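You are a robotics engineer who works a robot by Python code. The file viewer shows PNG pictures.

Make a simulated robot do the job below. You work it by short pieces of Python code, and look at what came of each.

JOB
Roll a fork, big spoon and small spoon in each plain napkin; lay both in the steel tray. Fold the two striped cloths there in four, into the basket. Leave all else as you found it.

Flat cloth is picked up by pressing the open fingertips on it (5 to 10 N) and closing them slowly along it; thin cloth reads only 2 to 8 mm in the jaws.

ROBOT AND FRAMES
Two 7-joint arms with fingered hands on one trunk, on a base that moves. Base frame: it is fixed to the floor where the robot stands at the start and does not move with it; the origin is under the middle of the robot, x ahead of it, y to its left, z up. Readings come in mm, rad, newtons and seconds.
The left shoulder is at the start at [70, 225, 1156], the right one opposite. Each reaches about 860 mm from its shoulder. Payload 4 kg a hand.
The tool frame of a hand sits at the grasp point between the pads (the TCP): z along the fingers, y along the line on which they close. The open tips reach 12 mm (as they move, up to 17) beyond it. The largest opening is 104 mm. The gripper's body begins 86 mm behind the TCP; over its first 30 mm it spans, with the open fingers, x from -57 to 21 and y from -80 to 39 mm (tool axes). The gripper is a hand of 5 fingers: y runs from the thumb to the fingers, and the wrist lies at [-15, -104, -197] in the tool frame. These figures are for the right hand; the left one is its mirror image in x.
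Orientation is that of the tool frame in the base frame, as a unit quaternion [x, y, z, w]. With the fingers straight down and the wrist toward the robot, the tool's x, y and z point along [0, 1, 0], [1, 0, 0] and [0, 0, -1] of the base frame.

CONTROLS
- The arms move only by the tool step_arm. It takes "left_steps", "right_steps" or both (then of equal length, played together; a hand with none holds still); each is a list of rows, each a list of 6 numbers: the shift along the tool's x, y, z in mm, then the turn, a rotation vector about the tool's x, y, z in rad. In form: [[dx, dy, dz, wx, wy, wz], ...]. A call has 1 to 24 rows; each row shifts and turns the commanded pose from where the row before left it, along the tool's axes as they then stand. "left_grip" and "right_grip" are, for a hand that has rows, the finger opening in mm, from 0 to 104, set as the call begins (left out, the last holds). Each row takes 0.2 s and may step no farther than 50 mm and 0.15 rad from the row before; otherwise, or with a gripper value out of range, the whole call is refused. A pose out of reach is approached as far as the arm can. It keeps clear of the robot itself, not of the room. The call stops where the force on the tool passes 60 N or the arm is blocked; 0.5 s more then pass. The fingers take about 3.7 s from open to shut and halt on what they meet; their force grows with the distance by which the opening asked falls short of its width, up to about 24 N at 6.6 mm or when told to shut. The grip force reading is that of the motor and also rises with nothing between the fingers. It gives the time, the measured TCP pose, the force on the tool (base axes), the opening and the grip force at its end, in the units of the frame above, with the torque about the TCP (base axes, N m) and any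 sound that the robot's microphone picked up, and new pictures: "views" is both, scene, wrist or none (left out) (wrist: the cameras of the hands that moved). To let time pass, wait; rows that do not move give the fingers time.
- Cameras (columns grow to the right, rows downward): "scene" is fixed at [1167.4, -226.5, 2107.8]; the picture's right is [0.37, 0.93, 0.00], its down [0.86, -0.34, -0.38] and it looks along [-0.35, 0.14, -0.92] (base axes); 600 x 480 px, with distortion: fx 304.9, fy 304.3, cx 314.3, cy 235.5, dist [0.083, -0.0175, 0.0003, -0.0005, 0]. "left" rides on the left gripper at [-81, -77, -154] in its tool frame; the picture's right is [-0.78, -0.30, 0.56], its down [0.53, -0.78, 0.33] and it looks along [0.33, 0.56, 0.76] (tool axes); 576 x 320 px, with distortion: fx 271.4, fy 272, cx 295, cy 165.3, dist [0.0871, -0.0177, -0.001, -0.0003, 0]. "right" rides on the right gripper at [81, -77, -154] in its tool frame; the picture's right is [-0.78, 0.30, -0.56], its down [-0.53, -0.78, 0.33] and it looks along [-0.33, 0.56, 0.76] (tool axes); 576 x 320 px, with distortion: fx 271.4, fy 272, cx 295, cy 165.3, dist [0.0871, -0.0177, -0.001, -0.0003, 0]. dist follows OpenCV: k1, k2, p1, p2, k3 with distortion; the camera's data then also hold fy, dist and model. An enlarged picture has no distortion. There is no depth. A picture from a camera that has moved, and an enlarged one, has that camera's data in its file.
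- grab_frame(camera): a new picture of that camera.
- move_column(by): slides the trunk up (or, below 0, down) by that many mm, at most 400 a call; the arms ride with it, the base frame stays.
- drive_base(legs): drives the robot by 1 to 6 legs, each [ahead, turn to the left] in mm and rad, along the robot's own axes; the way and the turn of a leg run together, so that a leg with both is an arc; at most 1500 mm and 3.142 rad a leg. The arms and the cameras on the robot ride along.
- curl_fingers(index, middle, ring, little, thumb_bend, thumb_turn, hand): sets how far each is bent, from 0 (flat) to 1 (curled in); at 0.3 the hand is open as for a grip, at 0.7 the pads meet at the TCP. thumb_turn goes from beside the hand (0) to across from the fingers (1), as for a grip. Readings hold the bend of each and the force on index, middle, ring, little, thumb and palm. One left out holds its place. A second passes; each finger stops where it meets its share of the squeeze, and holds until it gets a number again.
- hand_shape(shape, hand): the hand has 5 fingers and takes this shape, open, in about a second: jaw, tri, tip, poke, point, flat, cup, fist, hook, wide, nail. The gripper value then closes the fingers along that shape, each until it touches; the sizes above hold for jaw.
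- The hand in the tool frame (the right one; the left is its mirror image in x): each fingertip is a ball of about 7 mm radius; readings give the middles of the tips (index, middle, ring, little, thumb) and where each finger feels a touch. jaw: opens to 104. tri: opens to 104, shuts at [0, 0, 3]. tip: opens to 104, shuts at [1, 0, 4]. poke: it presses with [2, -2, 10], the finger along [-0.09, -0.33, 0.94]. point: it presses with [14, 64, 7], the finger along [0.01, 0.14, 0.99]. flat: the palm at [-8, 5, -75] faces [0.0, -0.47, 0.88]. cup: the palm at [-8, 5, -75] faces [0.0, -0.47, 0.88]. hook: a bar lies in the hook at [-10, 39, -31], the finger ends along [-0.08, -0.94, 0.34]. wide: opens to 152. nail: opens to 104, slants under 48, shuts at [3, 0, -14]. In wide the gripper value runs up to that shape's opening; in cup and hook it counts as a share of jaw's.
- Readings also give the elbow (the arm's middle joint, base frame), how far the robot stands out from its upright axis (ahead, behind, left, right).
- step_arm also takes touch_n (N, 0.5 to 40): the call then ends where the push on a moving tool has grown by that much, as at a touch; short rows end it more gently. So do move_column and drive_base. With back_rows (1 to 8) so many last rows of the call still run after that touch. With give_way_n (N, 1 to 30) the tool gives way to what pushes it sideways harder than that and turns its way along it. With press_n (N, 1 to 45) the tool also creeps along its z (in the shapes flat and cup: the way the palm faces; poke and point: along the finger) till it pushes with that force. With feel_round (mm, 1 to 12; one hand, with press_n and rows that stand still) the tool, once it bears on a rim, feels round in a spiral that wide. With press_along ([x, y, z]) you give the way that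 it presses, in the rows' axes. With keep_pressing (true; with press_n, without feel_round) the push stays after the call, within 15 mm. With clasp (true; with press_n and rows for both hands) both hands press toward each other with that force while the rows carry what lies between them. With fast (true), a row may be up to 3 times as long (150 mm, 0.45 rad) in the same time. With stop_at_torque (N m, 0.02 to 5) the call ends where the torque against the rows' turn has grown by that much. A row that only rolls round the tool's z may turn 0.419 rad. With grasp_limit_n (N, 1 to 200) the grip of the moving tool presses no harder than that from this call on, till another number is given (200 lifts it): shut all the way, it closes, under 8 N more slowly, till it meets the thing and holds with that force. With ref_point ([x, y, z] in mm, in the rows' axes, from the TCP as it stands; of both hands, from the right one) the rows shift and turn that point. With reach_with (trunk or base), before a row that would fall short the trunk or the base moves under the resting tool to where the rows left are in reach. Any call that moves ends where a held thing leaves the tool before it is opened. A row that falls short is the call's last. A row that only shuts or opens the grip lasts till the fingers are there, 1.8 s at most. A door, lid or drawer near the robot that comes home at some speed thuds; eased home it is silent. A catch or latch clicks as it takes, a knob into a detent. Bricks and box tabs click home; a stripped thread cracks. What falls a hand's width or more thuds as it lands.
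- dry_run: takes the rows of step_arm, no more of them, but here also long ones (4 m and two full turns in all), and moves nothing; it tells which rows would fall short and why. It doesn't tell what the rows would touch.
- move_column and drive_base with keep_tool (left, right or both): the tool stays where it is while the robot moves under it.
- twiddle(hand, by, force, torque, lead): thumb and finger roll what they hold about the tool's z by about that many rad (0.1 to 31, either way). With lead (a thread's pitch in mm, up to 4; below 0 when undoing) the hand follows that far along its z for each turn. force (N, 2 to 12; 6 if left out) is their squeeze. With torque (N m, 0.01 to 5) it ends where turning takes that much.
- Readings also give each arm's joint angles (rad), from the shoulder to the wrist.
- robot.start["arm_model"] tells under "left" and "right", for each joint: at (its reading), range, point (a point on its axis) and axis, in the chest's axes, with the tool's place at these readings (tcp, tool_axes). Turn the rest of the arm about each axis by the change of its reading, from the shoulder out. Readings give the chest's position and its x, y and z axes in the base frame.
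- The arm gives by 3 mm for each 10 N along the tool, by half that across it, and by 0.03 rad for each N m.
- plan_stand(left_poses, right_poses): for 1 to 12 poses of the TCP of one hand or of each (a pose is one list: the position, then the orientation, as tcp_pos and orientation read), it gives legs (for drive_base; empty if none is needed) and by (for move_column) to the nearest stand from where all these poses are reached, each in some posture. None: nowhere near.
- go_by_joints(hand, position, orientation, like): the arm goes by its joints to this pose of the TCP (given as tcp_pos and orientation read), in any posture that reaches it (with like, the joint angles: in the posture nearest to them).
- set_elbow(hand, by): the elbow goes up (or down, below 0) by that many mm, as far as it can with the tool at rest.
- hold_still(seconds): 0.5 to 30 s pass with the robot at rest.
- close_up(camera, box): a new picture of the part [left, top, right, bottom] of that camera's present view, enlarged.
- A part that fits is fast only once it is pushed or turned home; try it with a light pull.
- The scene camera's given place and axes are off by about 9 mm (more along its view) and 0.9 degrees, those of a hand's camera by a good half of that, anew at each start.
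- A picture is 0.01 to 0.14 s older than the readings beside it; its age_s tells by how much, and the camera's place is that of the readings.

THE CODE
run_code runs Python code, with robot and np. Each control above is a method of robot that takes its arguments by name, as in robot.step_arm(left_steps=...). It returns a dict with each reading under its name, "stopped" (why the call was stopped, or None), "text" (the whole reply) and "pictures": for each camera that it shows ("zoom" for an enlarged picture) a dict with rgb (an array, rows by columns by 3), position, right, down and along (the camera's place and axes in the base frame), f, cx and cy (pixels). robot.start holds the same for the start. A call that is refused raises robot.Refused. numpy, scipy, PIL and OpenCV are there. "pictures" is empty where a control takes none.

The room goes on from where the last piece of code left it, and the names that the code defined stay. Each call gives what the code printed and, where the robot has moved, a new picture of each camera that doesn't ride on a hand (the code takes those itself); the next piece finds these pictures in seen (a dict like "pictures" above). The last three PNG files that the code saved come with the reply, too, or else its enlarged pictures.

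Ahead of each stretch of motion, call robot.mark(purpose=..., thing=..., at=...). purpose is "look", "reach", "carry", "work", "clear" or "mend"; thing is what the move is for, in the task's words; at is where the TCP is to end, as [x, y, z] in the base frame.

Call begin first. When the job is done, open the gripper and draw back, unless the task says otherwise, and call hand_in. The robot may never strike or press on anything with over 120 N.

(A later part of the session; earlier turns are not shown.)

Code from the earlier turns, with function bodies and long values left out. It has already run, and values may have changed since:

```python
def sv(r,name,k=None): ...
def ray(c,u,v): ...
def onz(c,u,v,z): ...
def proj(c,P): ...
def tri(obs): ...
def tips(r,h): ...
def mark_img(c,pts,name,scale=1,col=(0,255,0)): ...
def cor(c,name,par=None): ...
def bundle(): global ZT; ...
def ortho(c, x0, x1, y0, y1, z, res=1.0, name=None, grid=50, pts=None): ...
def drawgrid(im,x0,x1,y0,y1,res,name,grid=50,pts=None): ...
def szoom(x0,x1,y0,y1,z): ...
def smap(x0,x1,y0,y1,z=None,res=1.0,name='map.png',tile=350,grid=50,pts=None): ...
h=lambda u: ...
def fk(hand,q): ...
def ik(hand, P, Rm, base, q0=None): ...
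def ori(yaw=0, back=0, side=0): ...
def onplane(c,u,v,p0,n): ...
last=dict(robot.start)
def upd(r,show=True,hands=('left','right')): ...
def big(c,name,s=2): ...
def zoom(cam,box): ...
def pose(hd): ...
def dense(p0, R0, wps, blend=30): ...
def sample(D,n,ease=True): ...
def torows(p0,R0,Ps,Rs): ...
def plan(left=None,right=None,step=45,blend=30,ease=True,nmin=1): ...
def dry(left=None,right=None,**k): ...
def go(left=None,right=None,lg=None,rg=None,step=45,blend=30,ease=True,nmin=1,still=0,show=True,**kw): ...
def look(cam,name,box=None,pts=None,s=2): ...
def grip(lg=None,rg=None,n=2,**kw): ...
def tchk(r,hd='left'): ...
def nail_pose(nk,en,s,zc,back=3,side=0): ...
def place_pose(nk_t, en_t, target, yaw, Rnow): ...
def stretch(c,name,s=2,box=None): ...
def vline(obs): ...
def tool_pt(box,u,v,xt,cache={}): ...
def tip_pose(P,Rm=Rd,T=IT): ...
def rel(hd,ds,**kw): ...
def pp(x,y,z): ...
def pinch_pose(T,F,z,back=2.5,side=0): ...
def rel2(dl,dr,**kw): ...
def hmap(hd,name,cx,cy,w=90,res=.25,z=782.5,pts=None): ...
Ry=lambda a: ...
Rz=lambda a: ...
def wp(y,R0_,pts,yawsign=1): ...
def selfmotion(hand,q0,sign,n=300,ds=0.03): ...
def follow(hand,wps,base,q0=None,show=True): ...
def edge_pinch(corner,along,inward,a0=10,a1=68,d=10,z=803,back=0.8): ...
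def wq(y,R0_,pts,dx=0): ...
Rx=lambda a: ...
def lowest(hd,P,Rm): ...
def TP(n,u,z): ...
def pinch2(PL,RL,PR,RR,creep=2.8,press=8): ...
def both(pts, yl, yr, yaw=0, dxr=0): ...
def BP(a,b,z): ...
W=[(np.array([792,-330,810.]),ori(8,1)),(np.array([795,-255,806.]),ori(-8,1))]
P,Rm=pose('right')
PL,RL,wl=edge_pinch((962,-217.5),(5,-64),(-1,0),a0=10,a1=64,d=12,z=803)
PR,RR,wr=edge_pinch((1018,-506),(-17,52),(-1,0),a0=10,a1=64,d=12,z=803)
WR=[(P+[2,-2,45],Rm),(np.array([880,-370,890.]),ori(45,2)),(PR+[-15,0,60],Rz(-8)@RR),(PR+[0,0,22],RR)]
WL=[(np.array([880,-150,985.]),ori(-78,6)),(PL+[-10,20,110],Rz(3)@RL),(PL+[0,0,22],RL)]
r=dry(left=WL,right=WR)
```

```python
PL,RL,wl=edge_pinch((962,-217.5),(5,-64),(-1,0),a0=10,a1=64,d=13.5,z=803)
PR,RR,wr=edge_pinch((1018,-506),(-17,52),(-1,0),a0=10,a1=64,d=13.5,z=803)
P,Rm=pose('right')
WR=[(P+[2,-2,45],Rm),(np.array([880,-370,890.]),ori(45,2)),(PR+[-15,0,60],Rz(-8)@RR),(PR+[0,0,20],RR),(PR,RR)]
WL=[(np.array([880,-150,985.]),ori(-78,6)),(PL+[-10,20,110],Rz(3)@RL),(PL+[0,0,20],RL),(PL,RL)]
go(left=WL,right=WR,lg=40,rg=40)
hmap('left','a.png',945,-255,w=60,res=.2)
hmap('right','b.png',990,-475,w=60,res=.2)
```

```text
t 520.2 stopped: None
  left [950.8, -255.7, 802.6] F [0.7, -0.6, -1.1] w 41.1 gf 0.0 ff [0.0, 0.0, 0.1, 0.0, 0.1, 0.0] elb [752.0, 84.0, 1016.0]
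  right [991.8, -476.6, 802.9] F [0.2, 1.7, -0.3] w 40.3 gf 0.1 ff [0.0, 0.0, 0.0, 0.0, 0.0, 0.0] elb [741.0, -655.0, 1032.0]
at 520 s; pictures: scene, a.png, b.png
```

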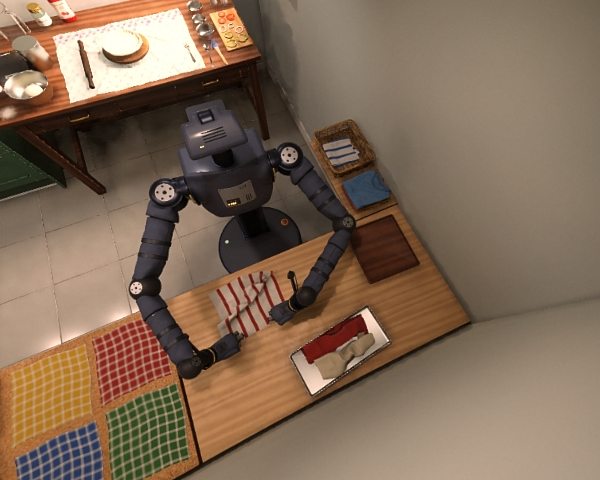

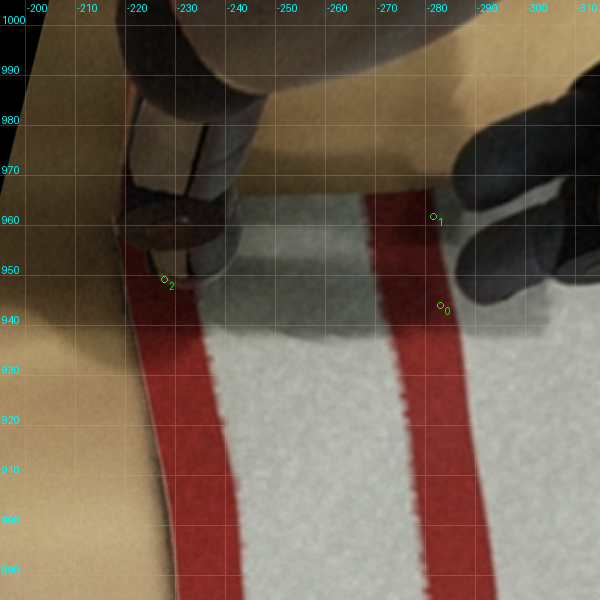

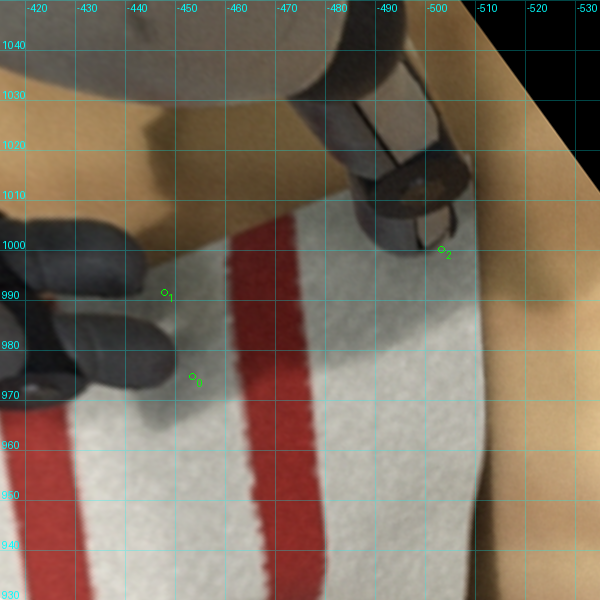

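```python
PR2=PR+[-1,3,0];PL2=PL+[0.5,-0.5,0]
pinch2(PL2,RL,PR2,RR)
robot.mark(purpose="work",thing="red striped cloth, first fold",at=[990,-480,1110])
rel2([(0,0,8),(0,0,10),(0,0,10)],[(0,0,8),(-1,0,10),(-2,0,10)])
look('left','a.png');look('right','b.png')
c=szoom(740,1060,-560,-170,800);big(c,'c.png',2)
```

```text
t 522.8 stopped: None
  left [951.9, -257.1, 793.1] F [-0.3, 0.5, 10.2] w 40.7 gf 0.0 ff [0.1, 0.0, 0.1, 0.0, 0.0, 0.0] elb [751.0, 81.0, 1010.0]
  right [993.1, -471.4, 793.0] F [-0.3, 0.2, 8.9] w 37.6 gf 0.0 ff [0.0, 0.0, 0.0, 0.0, 0.1, 0.0] elb [744.0, -648.0, 1027.0]
[[ 945. -285.  790.]
 [ 963. -283.  790.]
 [ 950. -229.  790.]] [[ 977. -449.  789.]
 [ 993. -443.  790.]
 [1001. -498.  789.]]
t 525.3 stopped: None
  left [953.5, -273.5, 793.3] F [0.7, 0.9, 6.7] w 0.0 gf 10.4 ff [0.0, 0.0, 0.1, 0.1, 0.0, 0.0] elb [756.0, 68.0, 1009.0]
  right [988.4, -455.1, 793.3] F [-1.5, -1.7, 9.1] w 0.0 gf 9.9 ff [0.1, 0.0, 0.0, 0.0, 0.0, 0.0] elb [743.0, -648.0, 1025.0]
[[-7.4, -0.3, 3.6], [8.2, 1.2, 4.3], [25.1, -7.1, -55.1], [35.8, -7.2, -61.8], [1.3, -13.1, 2.3]] [[8.9, 1.7, 3.6], [-8.8, 1.7, 4.0], [-25.4, -6.7, -59.1], [-35.5, -7.1, -65.8], [1.5, -12.7, 3.4]]
t 526.6 stopped: None
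  left [954.5, -273.6, 816.5] F [0.6, 0.3, -0.1] w 0.0 gf 9.8 ff [0.0, 0.0, 0.0, 0.1, 0.2, 0.0] elb [758.0, 71.0, 1019.0]
  right [984.9, -455.3, 814.1] F [0.5, 1.2, -0.3] w 0.0 gf 10.0 ff [0.1, 0.0, 0.0, 0.0, 0.0, 0.1] elb [741.0, -656.0, 1032.0]
at 527 s; pictures: scene, a.png, b.png, c.png
```

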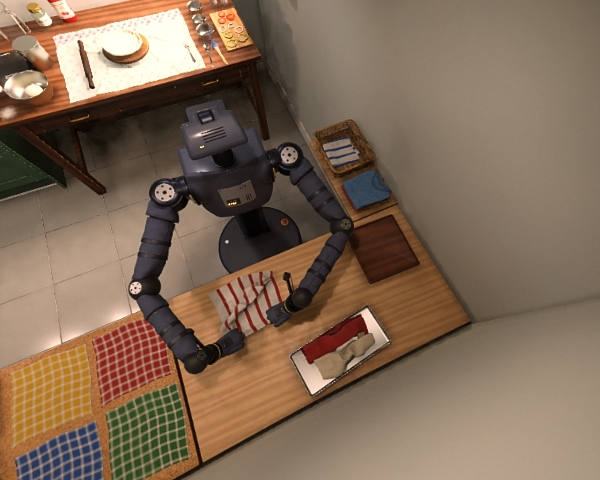

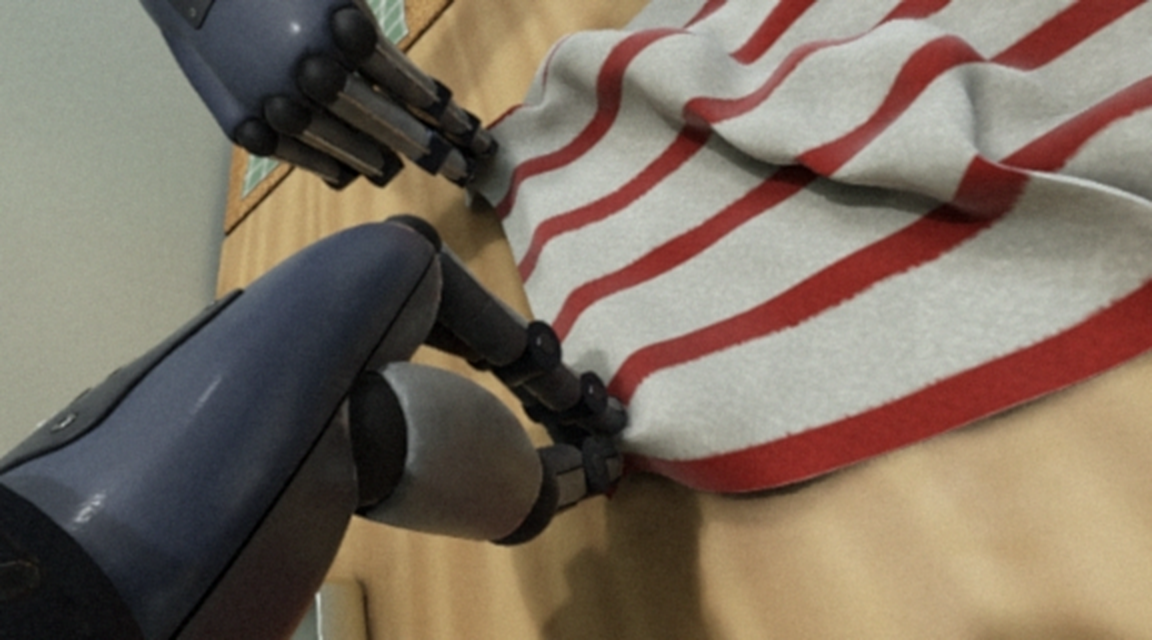

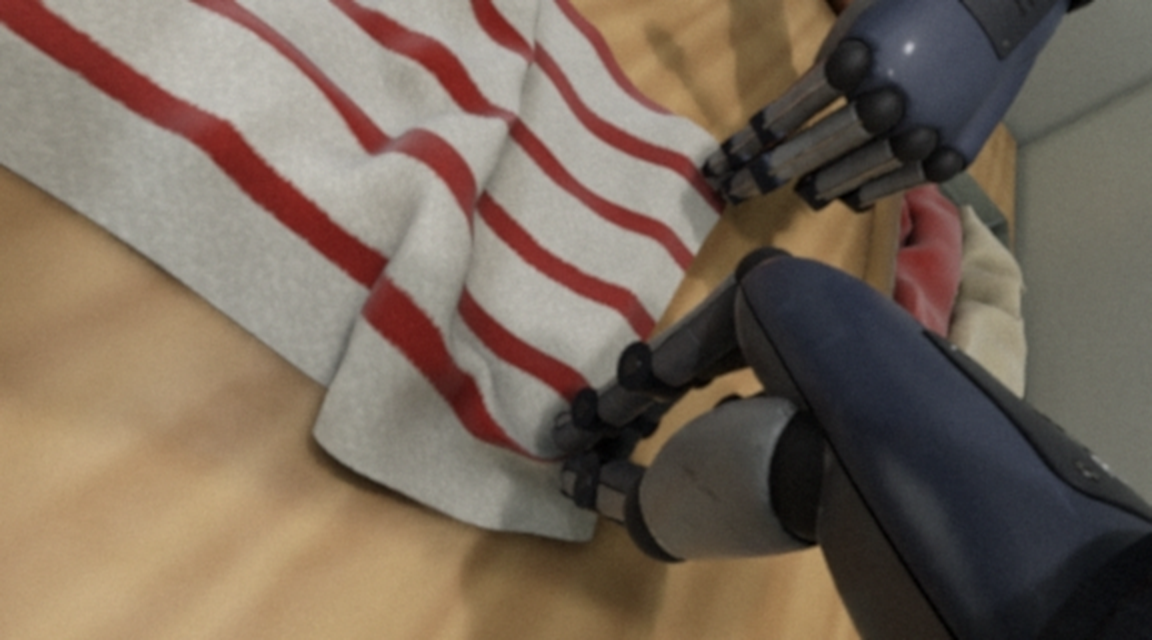

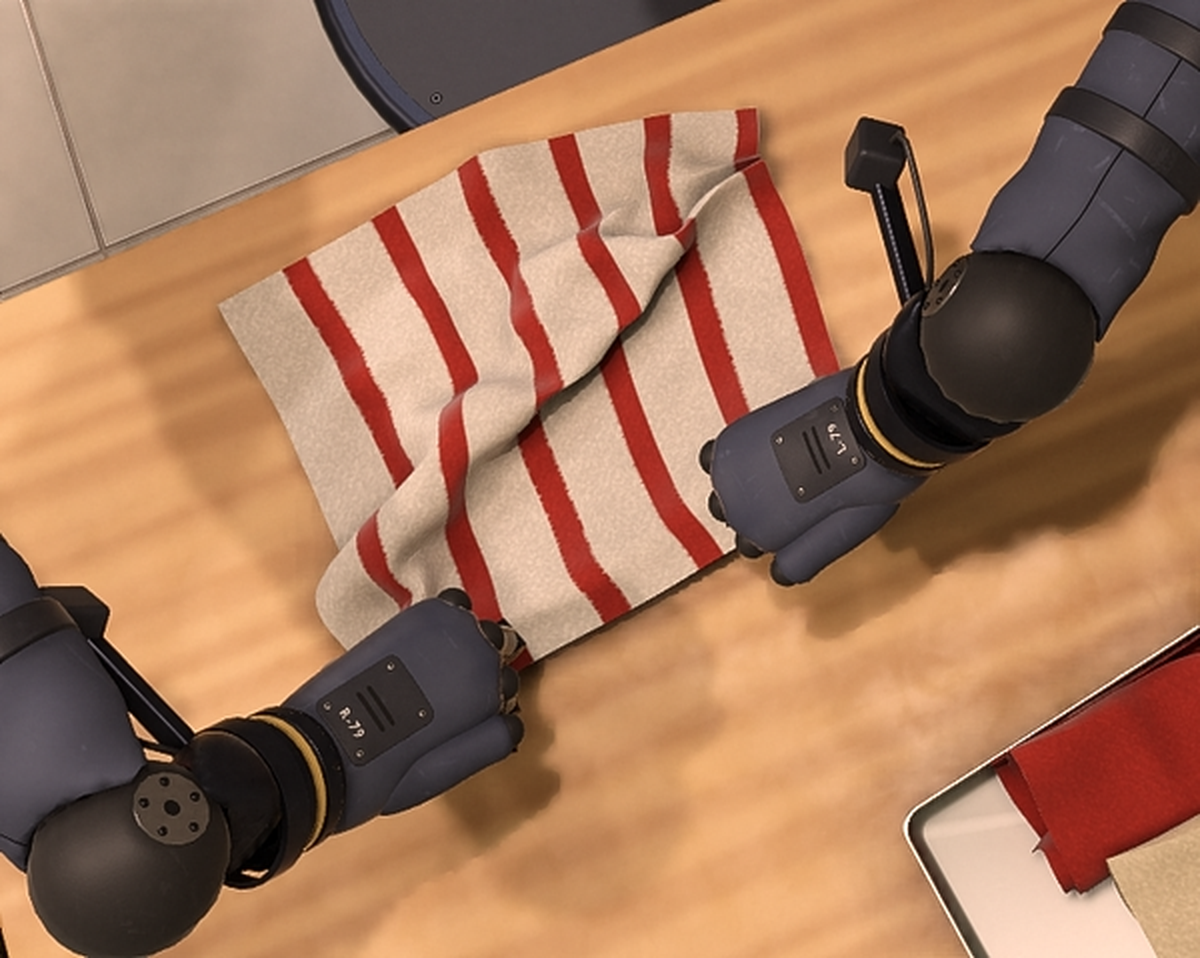

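```python
look('right','a.png',box=[220,170,360,290]);look('left','b.png',box=[190,30,310,150]);look('left','c.png',box=[250,170,370,270])
```

```text
at 527 s; pictures: a.png, b.png, c.png
```

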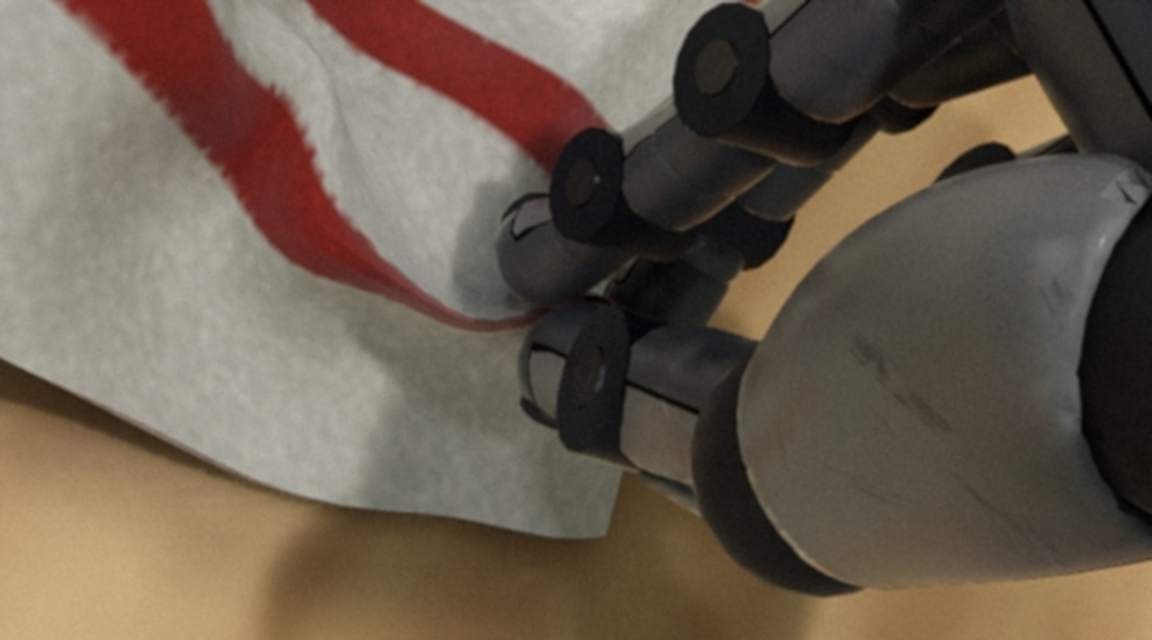

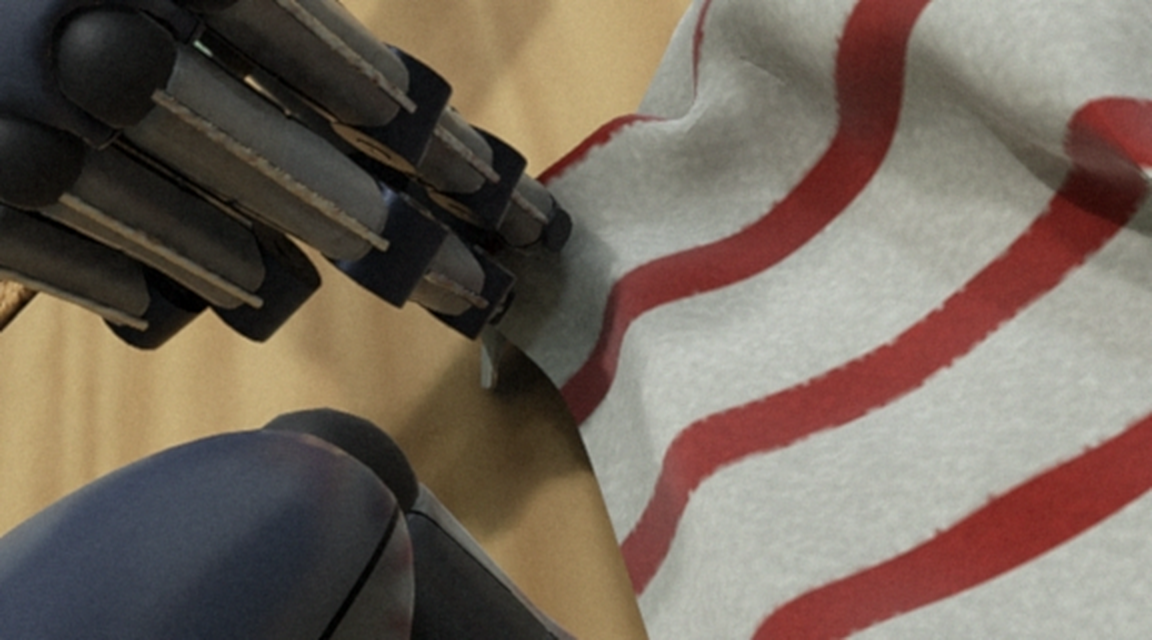

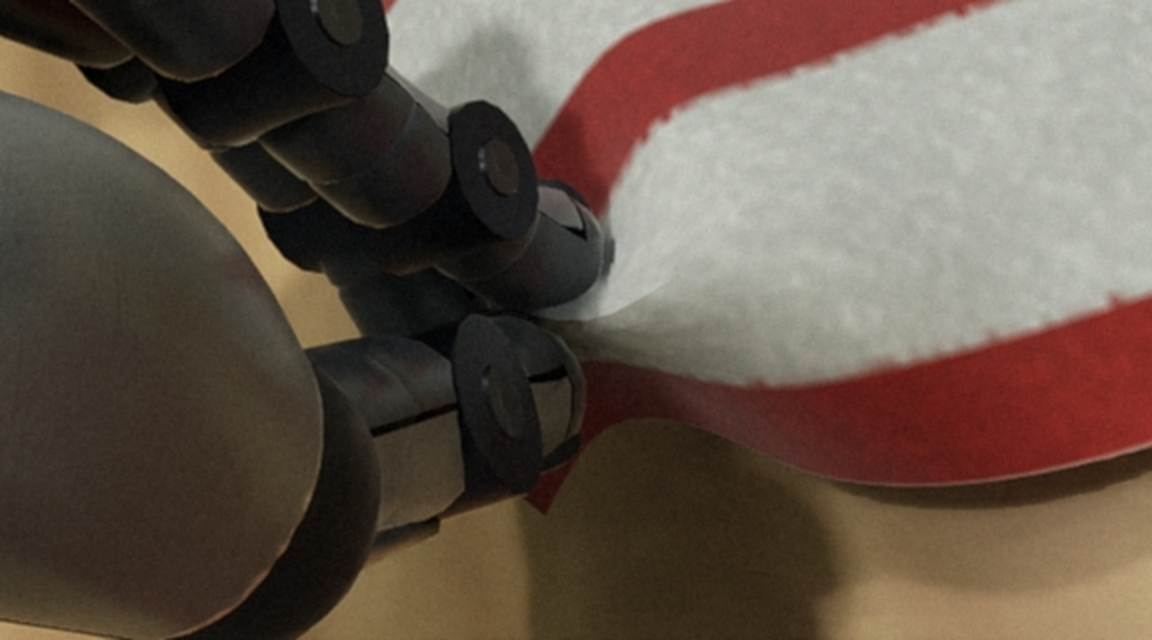

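```python
yl,yr=-262,-453
WL,WR=both([(965,900,12),(972,1000,28),(990,1110,42)],yl,yr)
WL[0]=(WL[0][0]+[-3,-5,0],WL[0][1]);WR[0]=(WR[0][0]+[8,0,0],WR[0][1])
r=dry(left=WL,right=WR,step=30)
if 'every row' in r['text']:
    go(left=WL,right=WR,step=28,still=2)
    look('left','a.png');look('right','b.png')
    c=szoom(860,1100,-560,-170,950);big(c,'c.png',2)
```

```text
13 rows; every row is in reach
left fingertips at the last pose, as now bent (base frame): [[986.0, -263.0, 1102.0], [999.0, -264.0, 1111.0], [965.0, -256.0, 1175.0], [970.0, -256.0, 1186.0], [993.0, -252.0, 1107.0]]
right fingertips at the last pose, as now bent (base frame): [[985.0, -454.0, 1101.0], [999.0, -450.0, 1113.0], [965.0, -456.0, 1176.0], [971.0, -455.0, 1187.0], [994.0, -463.0, 1108.0]]
t 529.8 stopped: None
  left [989.5, -263.0, 1110.4] F [-0.8, -4.8, -1.4] w 0.0 gf 10.0 ff [0.1, 0.1, 0.0, 0.0, 0.1, 0.0] elb [756.0, 110.0, 1152.0]
  right [990.5, -454.0, 1110.6] F [-1.0, 2.7, -1.5] w 0.0 gf 10.3 ff [0.0, 0.0, 0.1, 0.0, 0.0, 0.0] elb [679.0, -743.0, 1124.0]
at 532 s; pictures: scene, a.png, b.png, c.png
```

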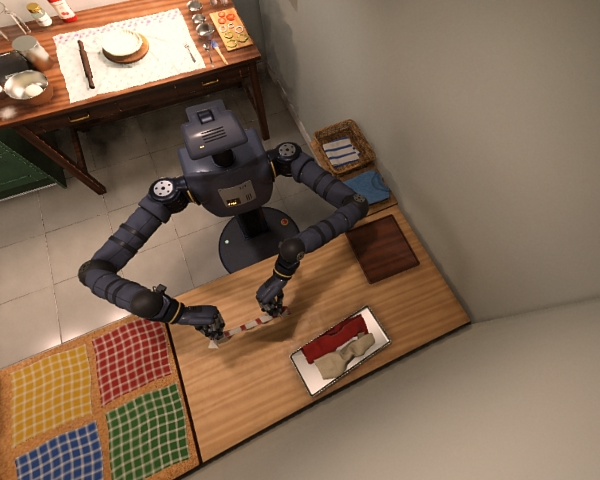

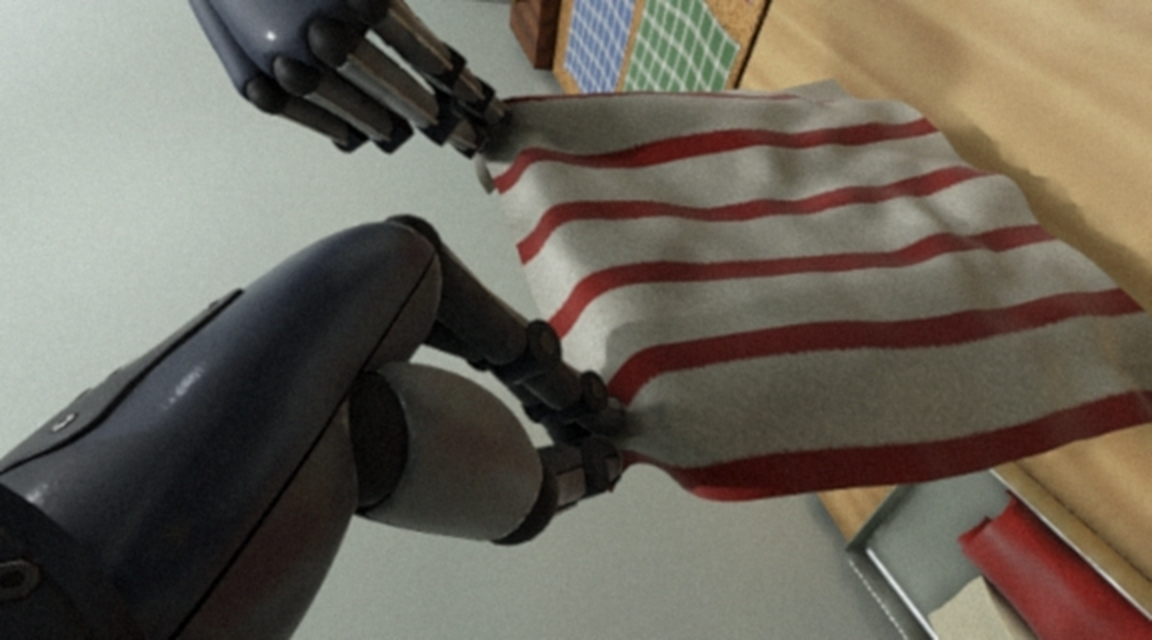

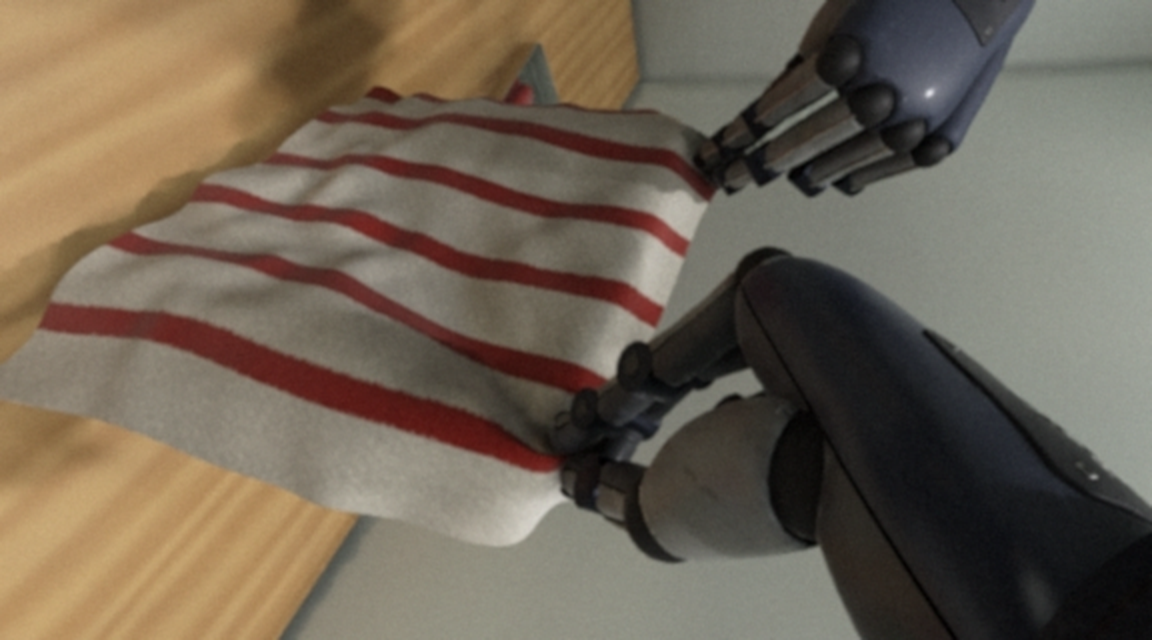

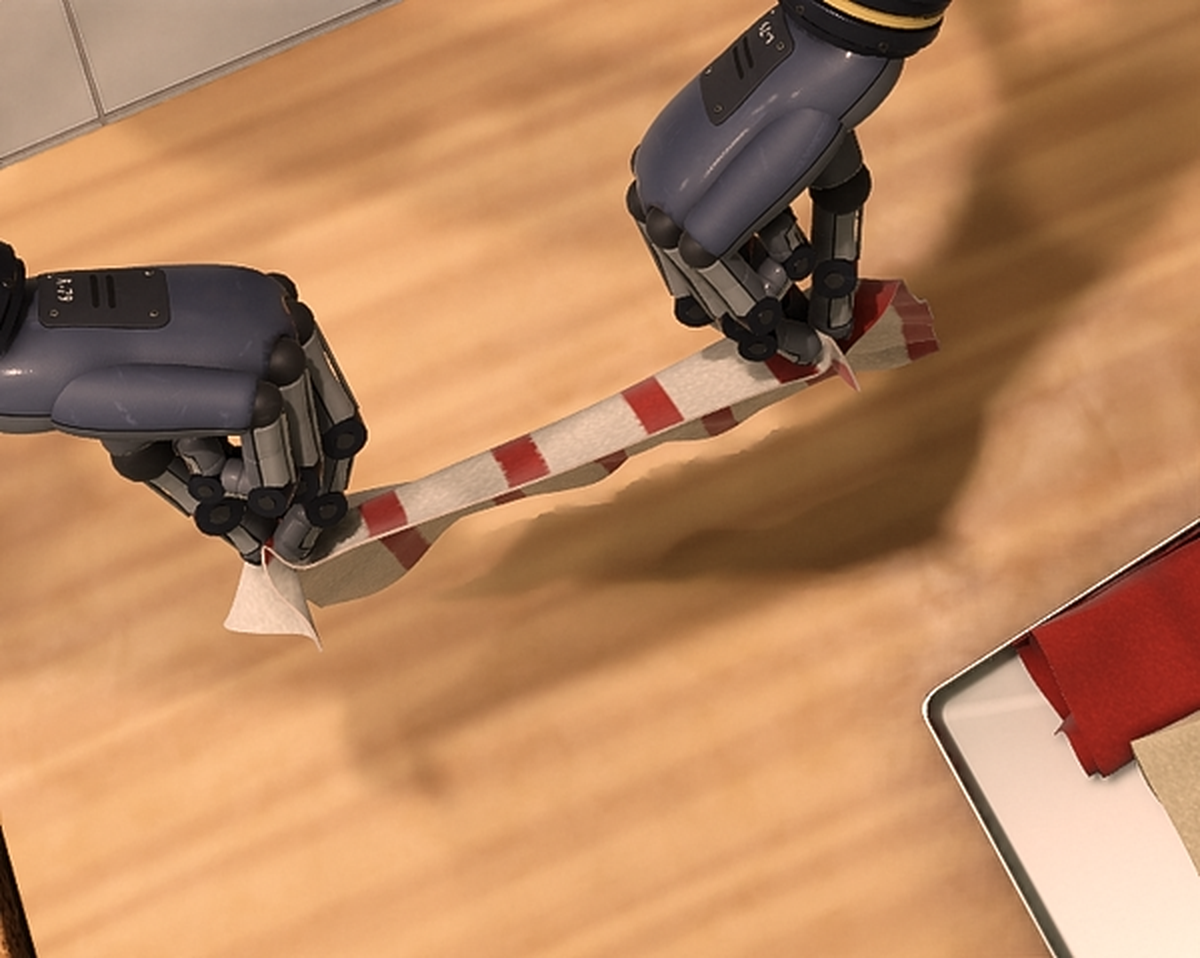

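```python
yl,yr=-264,-452
WL,WR=both([(982,1080,42),(915,1020,38),(800,908,28)],yl,yr)
r=dry(left=WL,right=WR,step=25)
if 'every row' in r['text']:
    go(left=WL,right=WR,step=25)
    smap(740,1060,-560,-160,783,0.36,'c.png')
    look('left','a.png');look('right','b.png')
```

```text
14 rows; every row is in reach
left fingertips at the last pose, as now bent (base frame): [[794.0, -264.0, 901.0], [809.0, -264.0, 907.0], [791.0, -258.0, 977.0], [799.0, -257.0, 987.0], [802.0, -252.0, 905.0]]
right fingertips at the last pose, as now bent (base frame): [[792.0, -453.0, 900.0], [808.0, -450.0, 909.0], [791.0, -454.0, 979.0], [799.0, -454.0, 988.0], [802.0, -463.0, 905.0]]
t 536.1 stopped: None
  left [800.4, -263.3, 907.1] F [0.7, -3.9, -1.4] w 0.0 gf 9.9 ff [0.0, 0.0, 0.1, 0.1, 0.0, 0.0] elb [724.0, 152.0, 1050.0]
  right [799.0, -453.1, 908.5] F [-0.3, 1.4, 1.1] w 0.0 gf 10.1 ff [0.0, 0.0, 0.0, 0.1, 0.1, 0.1] elb [549.0, -807.0, 1092.0]
at 536 s; pictures: scene, c.png, a.png, b.png
```

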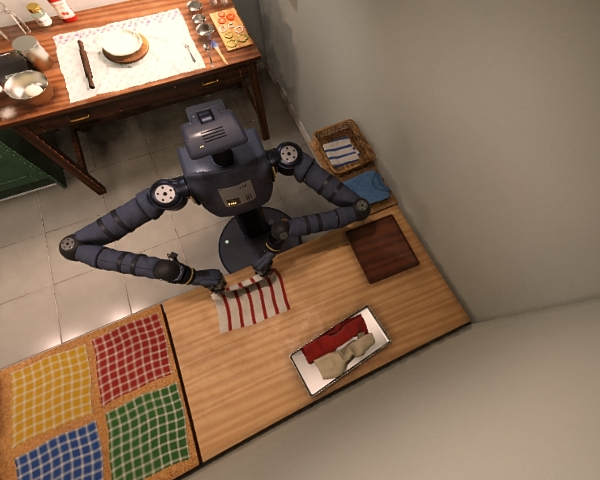

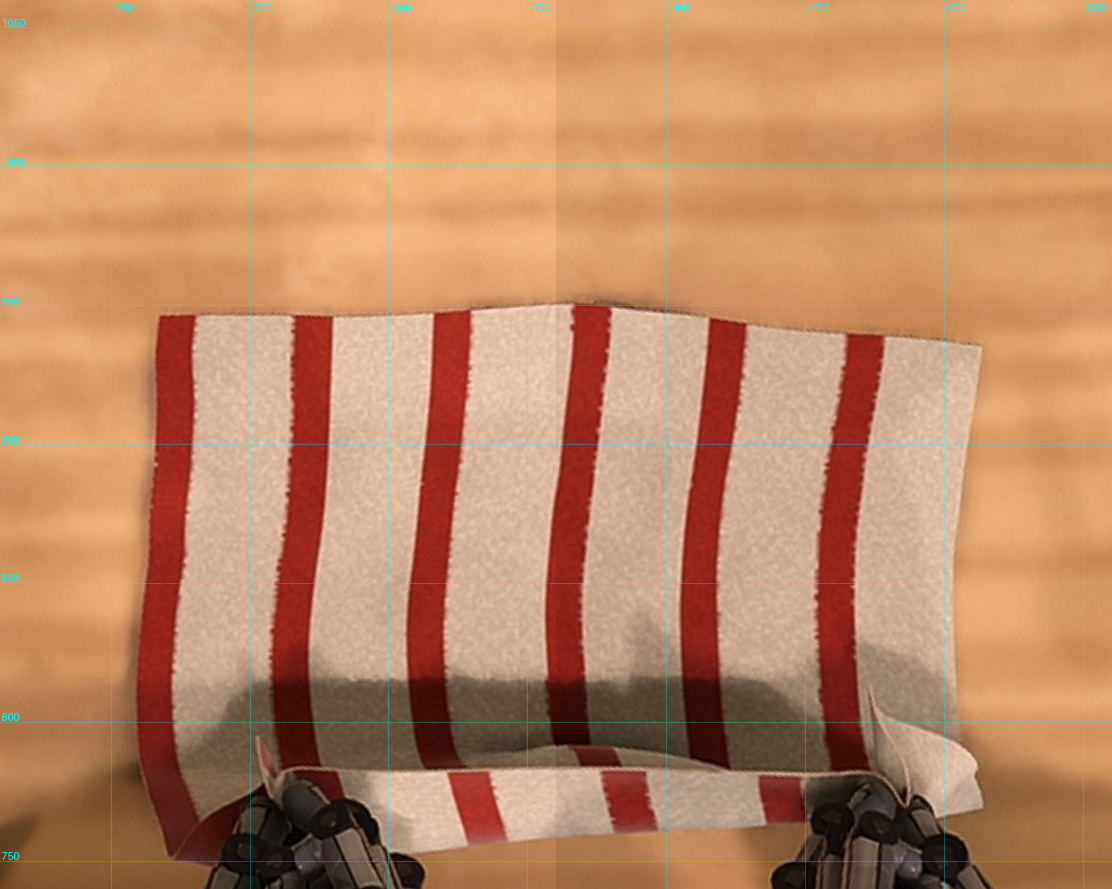

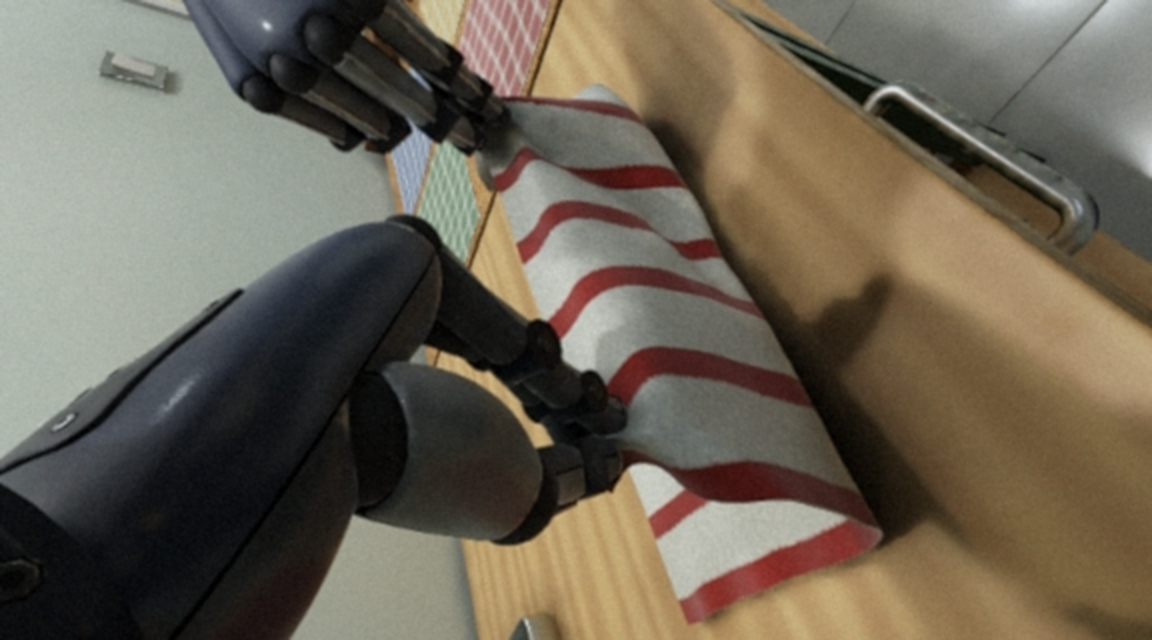

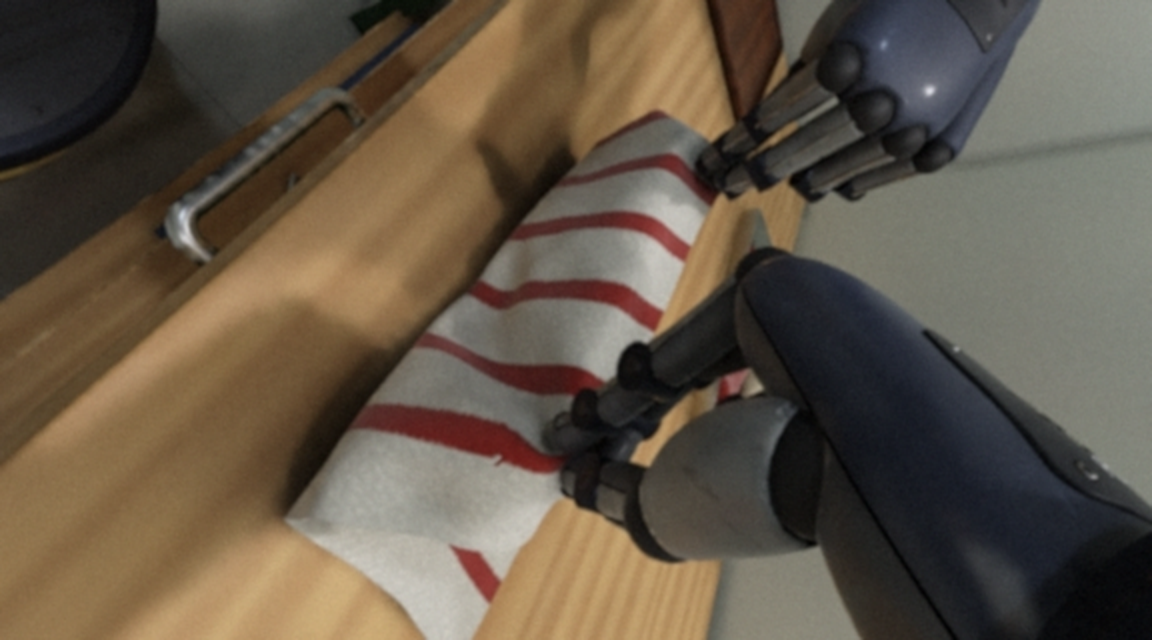

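```python
pts=[(850,885,18),(900,847,7),(927,826,3),(940,807,0)]
WL,WR=both(pts,yl,yr)
dys=[-5,-14,-17,-3];tl=[-5,-13,-15,-6];dx=[-2,-5,-7,-7]
WL=[(p+[0,d,0],Rm) for (p,Rm),d in zip(WL,dys)]
WR=[(p+[x,d,0],Rx(t)@Rm) for (p,Rm),d,t,x in zip(WR,dys,tl,dx)]
r=dry(left=WL,right=WR,step=14,blend=12)
if 'every row' in r['text']:
    go(left=WL,right=WR,step=14,blend=12)
    smap(740,1060,-560,-160,783,0.36,'c.png')
    look('left','a.png');look('right','b.png')
```

```text
18 rows; every row is in reach
left fingertips at the last pose, as now bent (base frame): [[932.0, -267.0, 804.0], [948.0, -268.0, 802.0], [965.0, -262.0, 873.0], [977.0, -261.0, 878.0], [941.0, -256.0, 804.0]]
right fingertips at the last pose, as now bent (base frame): [[923.0, -455.0, 803.0], [942.0, -451.0, 802.0], [958.0, -449.0, 872.0], [970.0, -448.0, 876.0], [934.0, -464.0, 804.0]]
t 540.2 stopped: None
  left [939.6, -267.0, 807.3] F [-0.5, -0.8, 0.0] w 0.0 gf 10.4 ff [0.0, 0.0, 0.0, 0.1, 0.0, 0.1] elb [756.0, 79.0, 1020.0]
  right [933.6, -454.4, 807.1] F [1.2, 1.3, 1.5] w 0.0 gf 10.1 ff [0.1, 0.1, 0.0, 0.0, 0.1, 0.1] elb [701.0, -706.0, 1030.0]
at 540 s; pictures: scene, c.png, a.png, b.png
```

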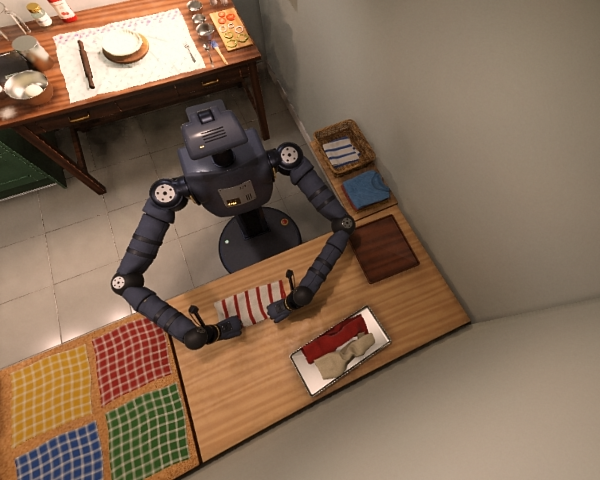

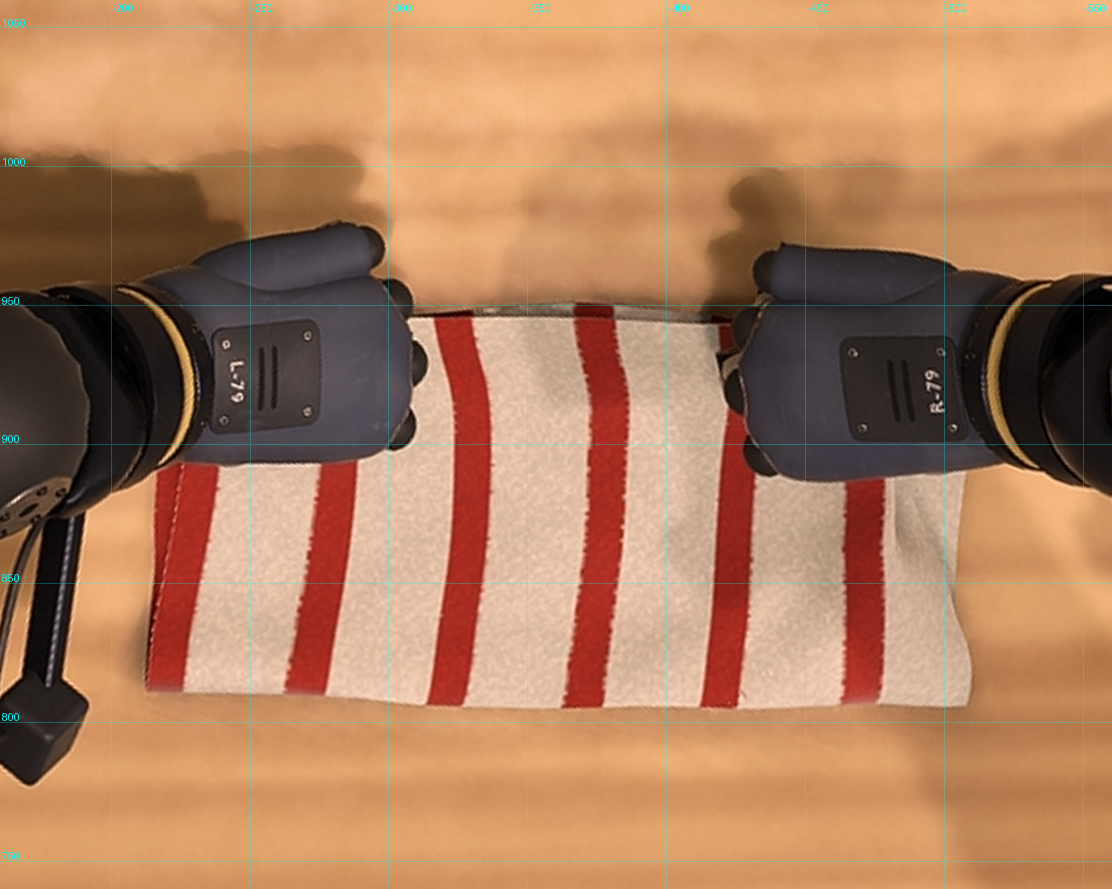

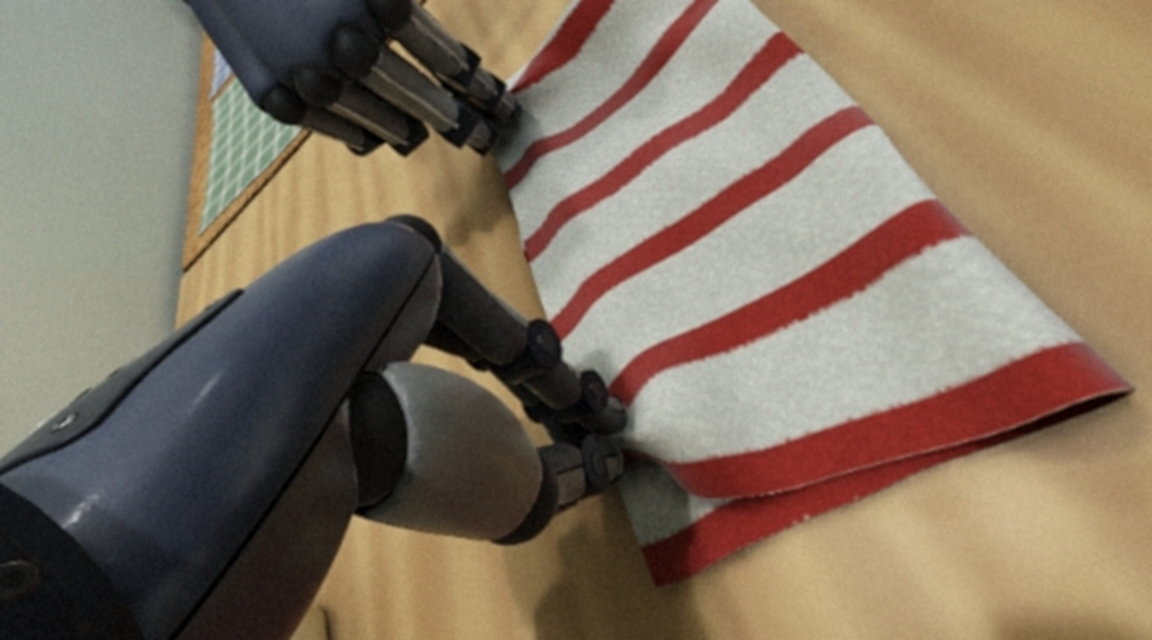

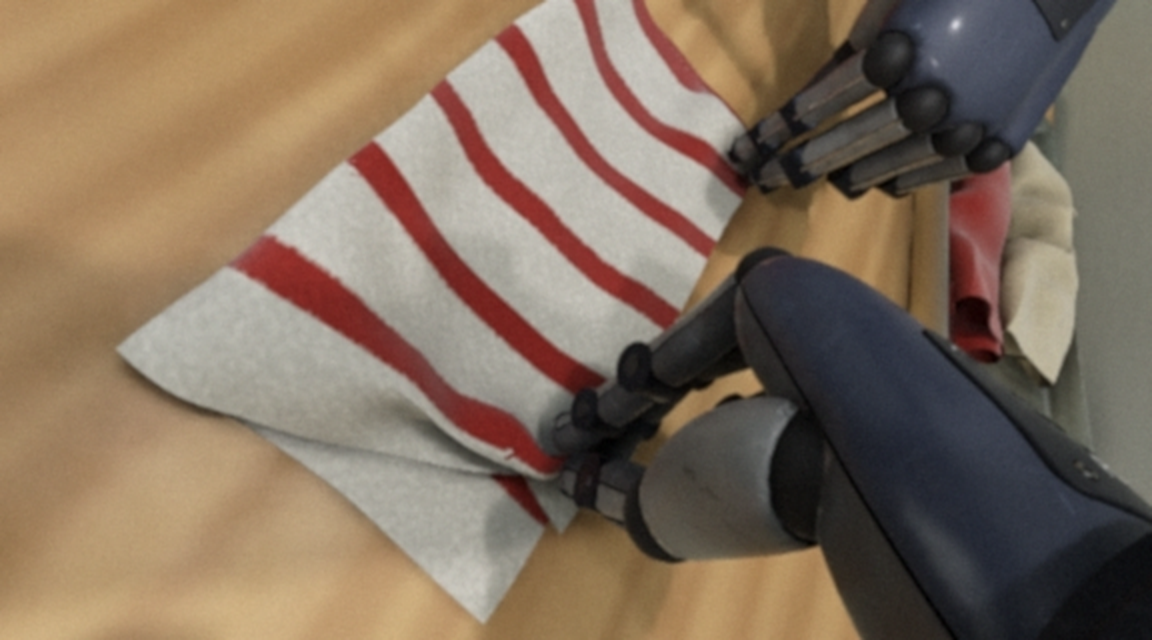

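```python
look('right','a.png',box=[170,170,350,320]);look('left','b.png',box=[260,180,420,310])
hmap('right','c.png',905,-470,w=60,res=.15,z=784)
```

```text
at 540 s; pictures: a.png, b.png, c.png
```

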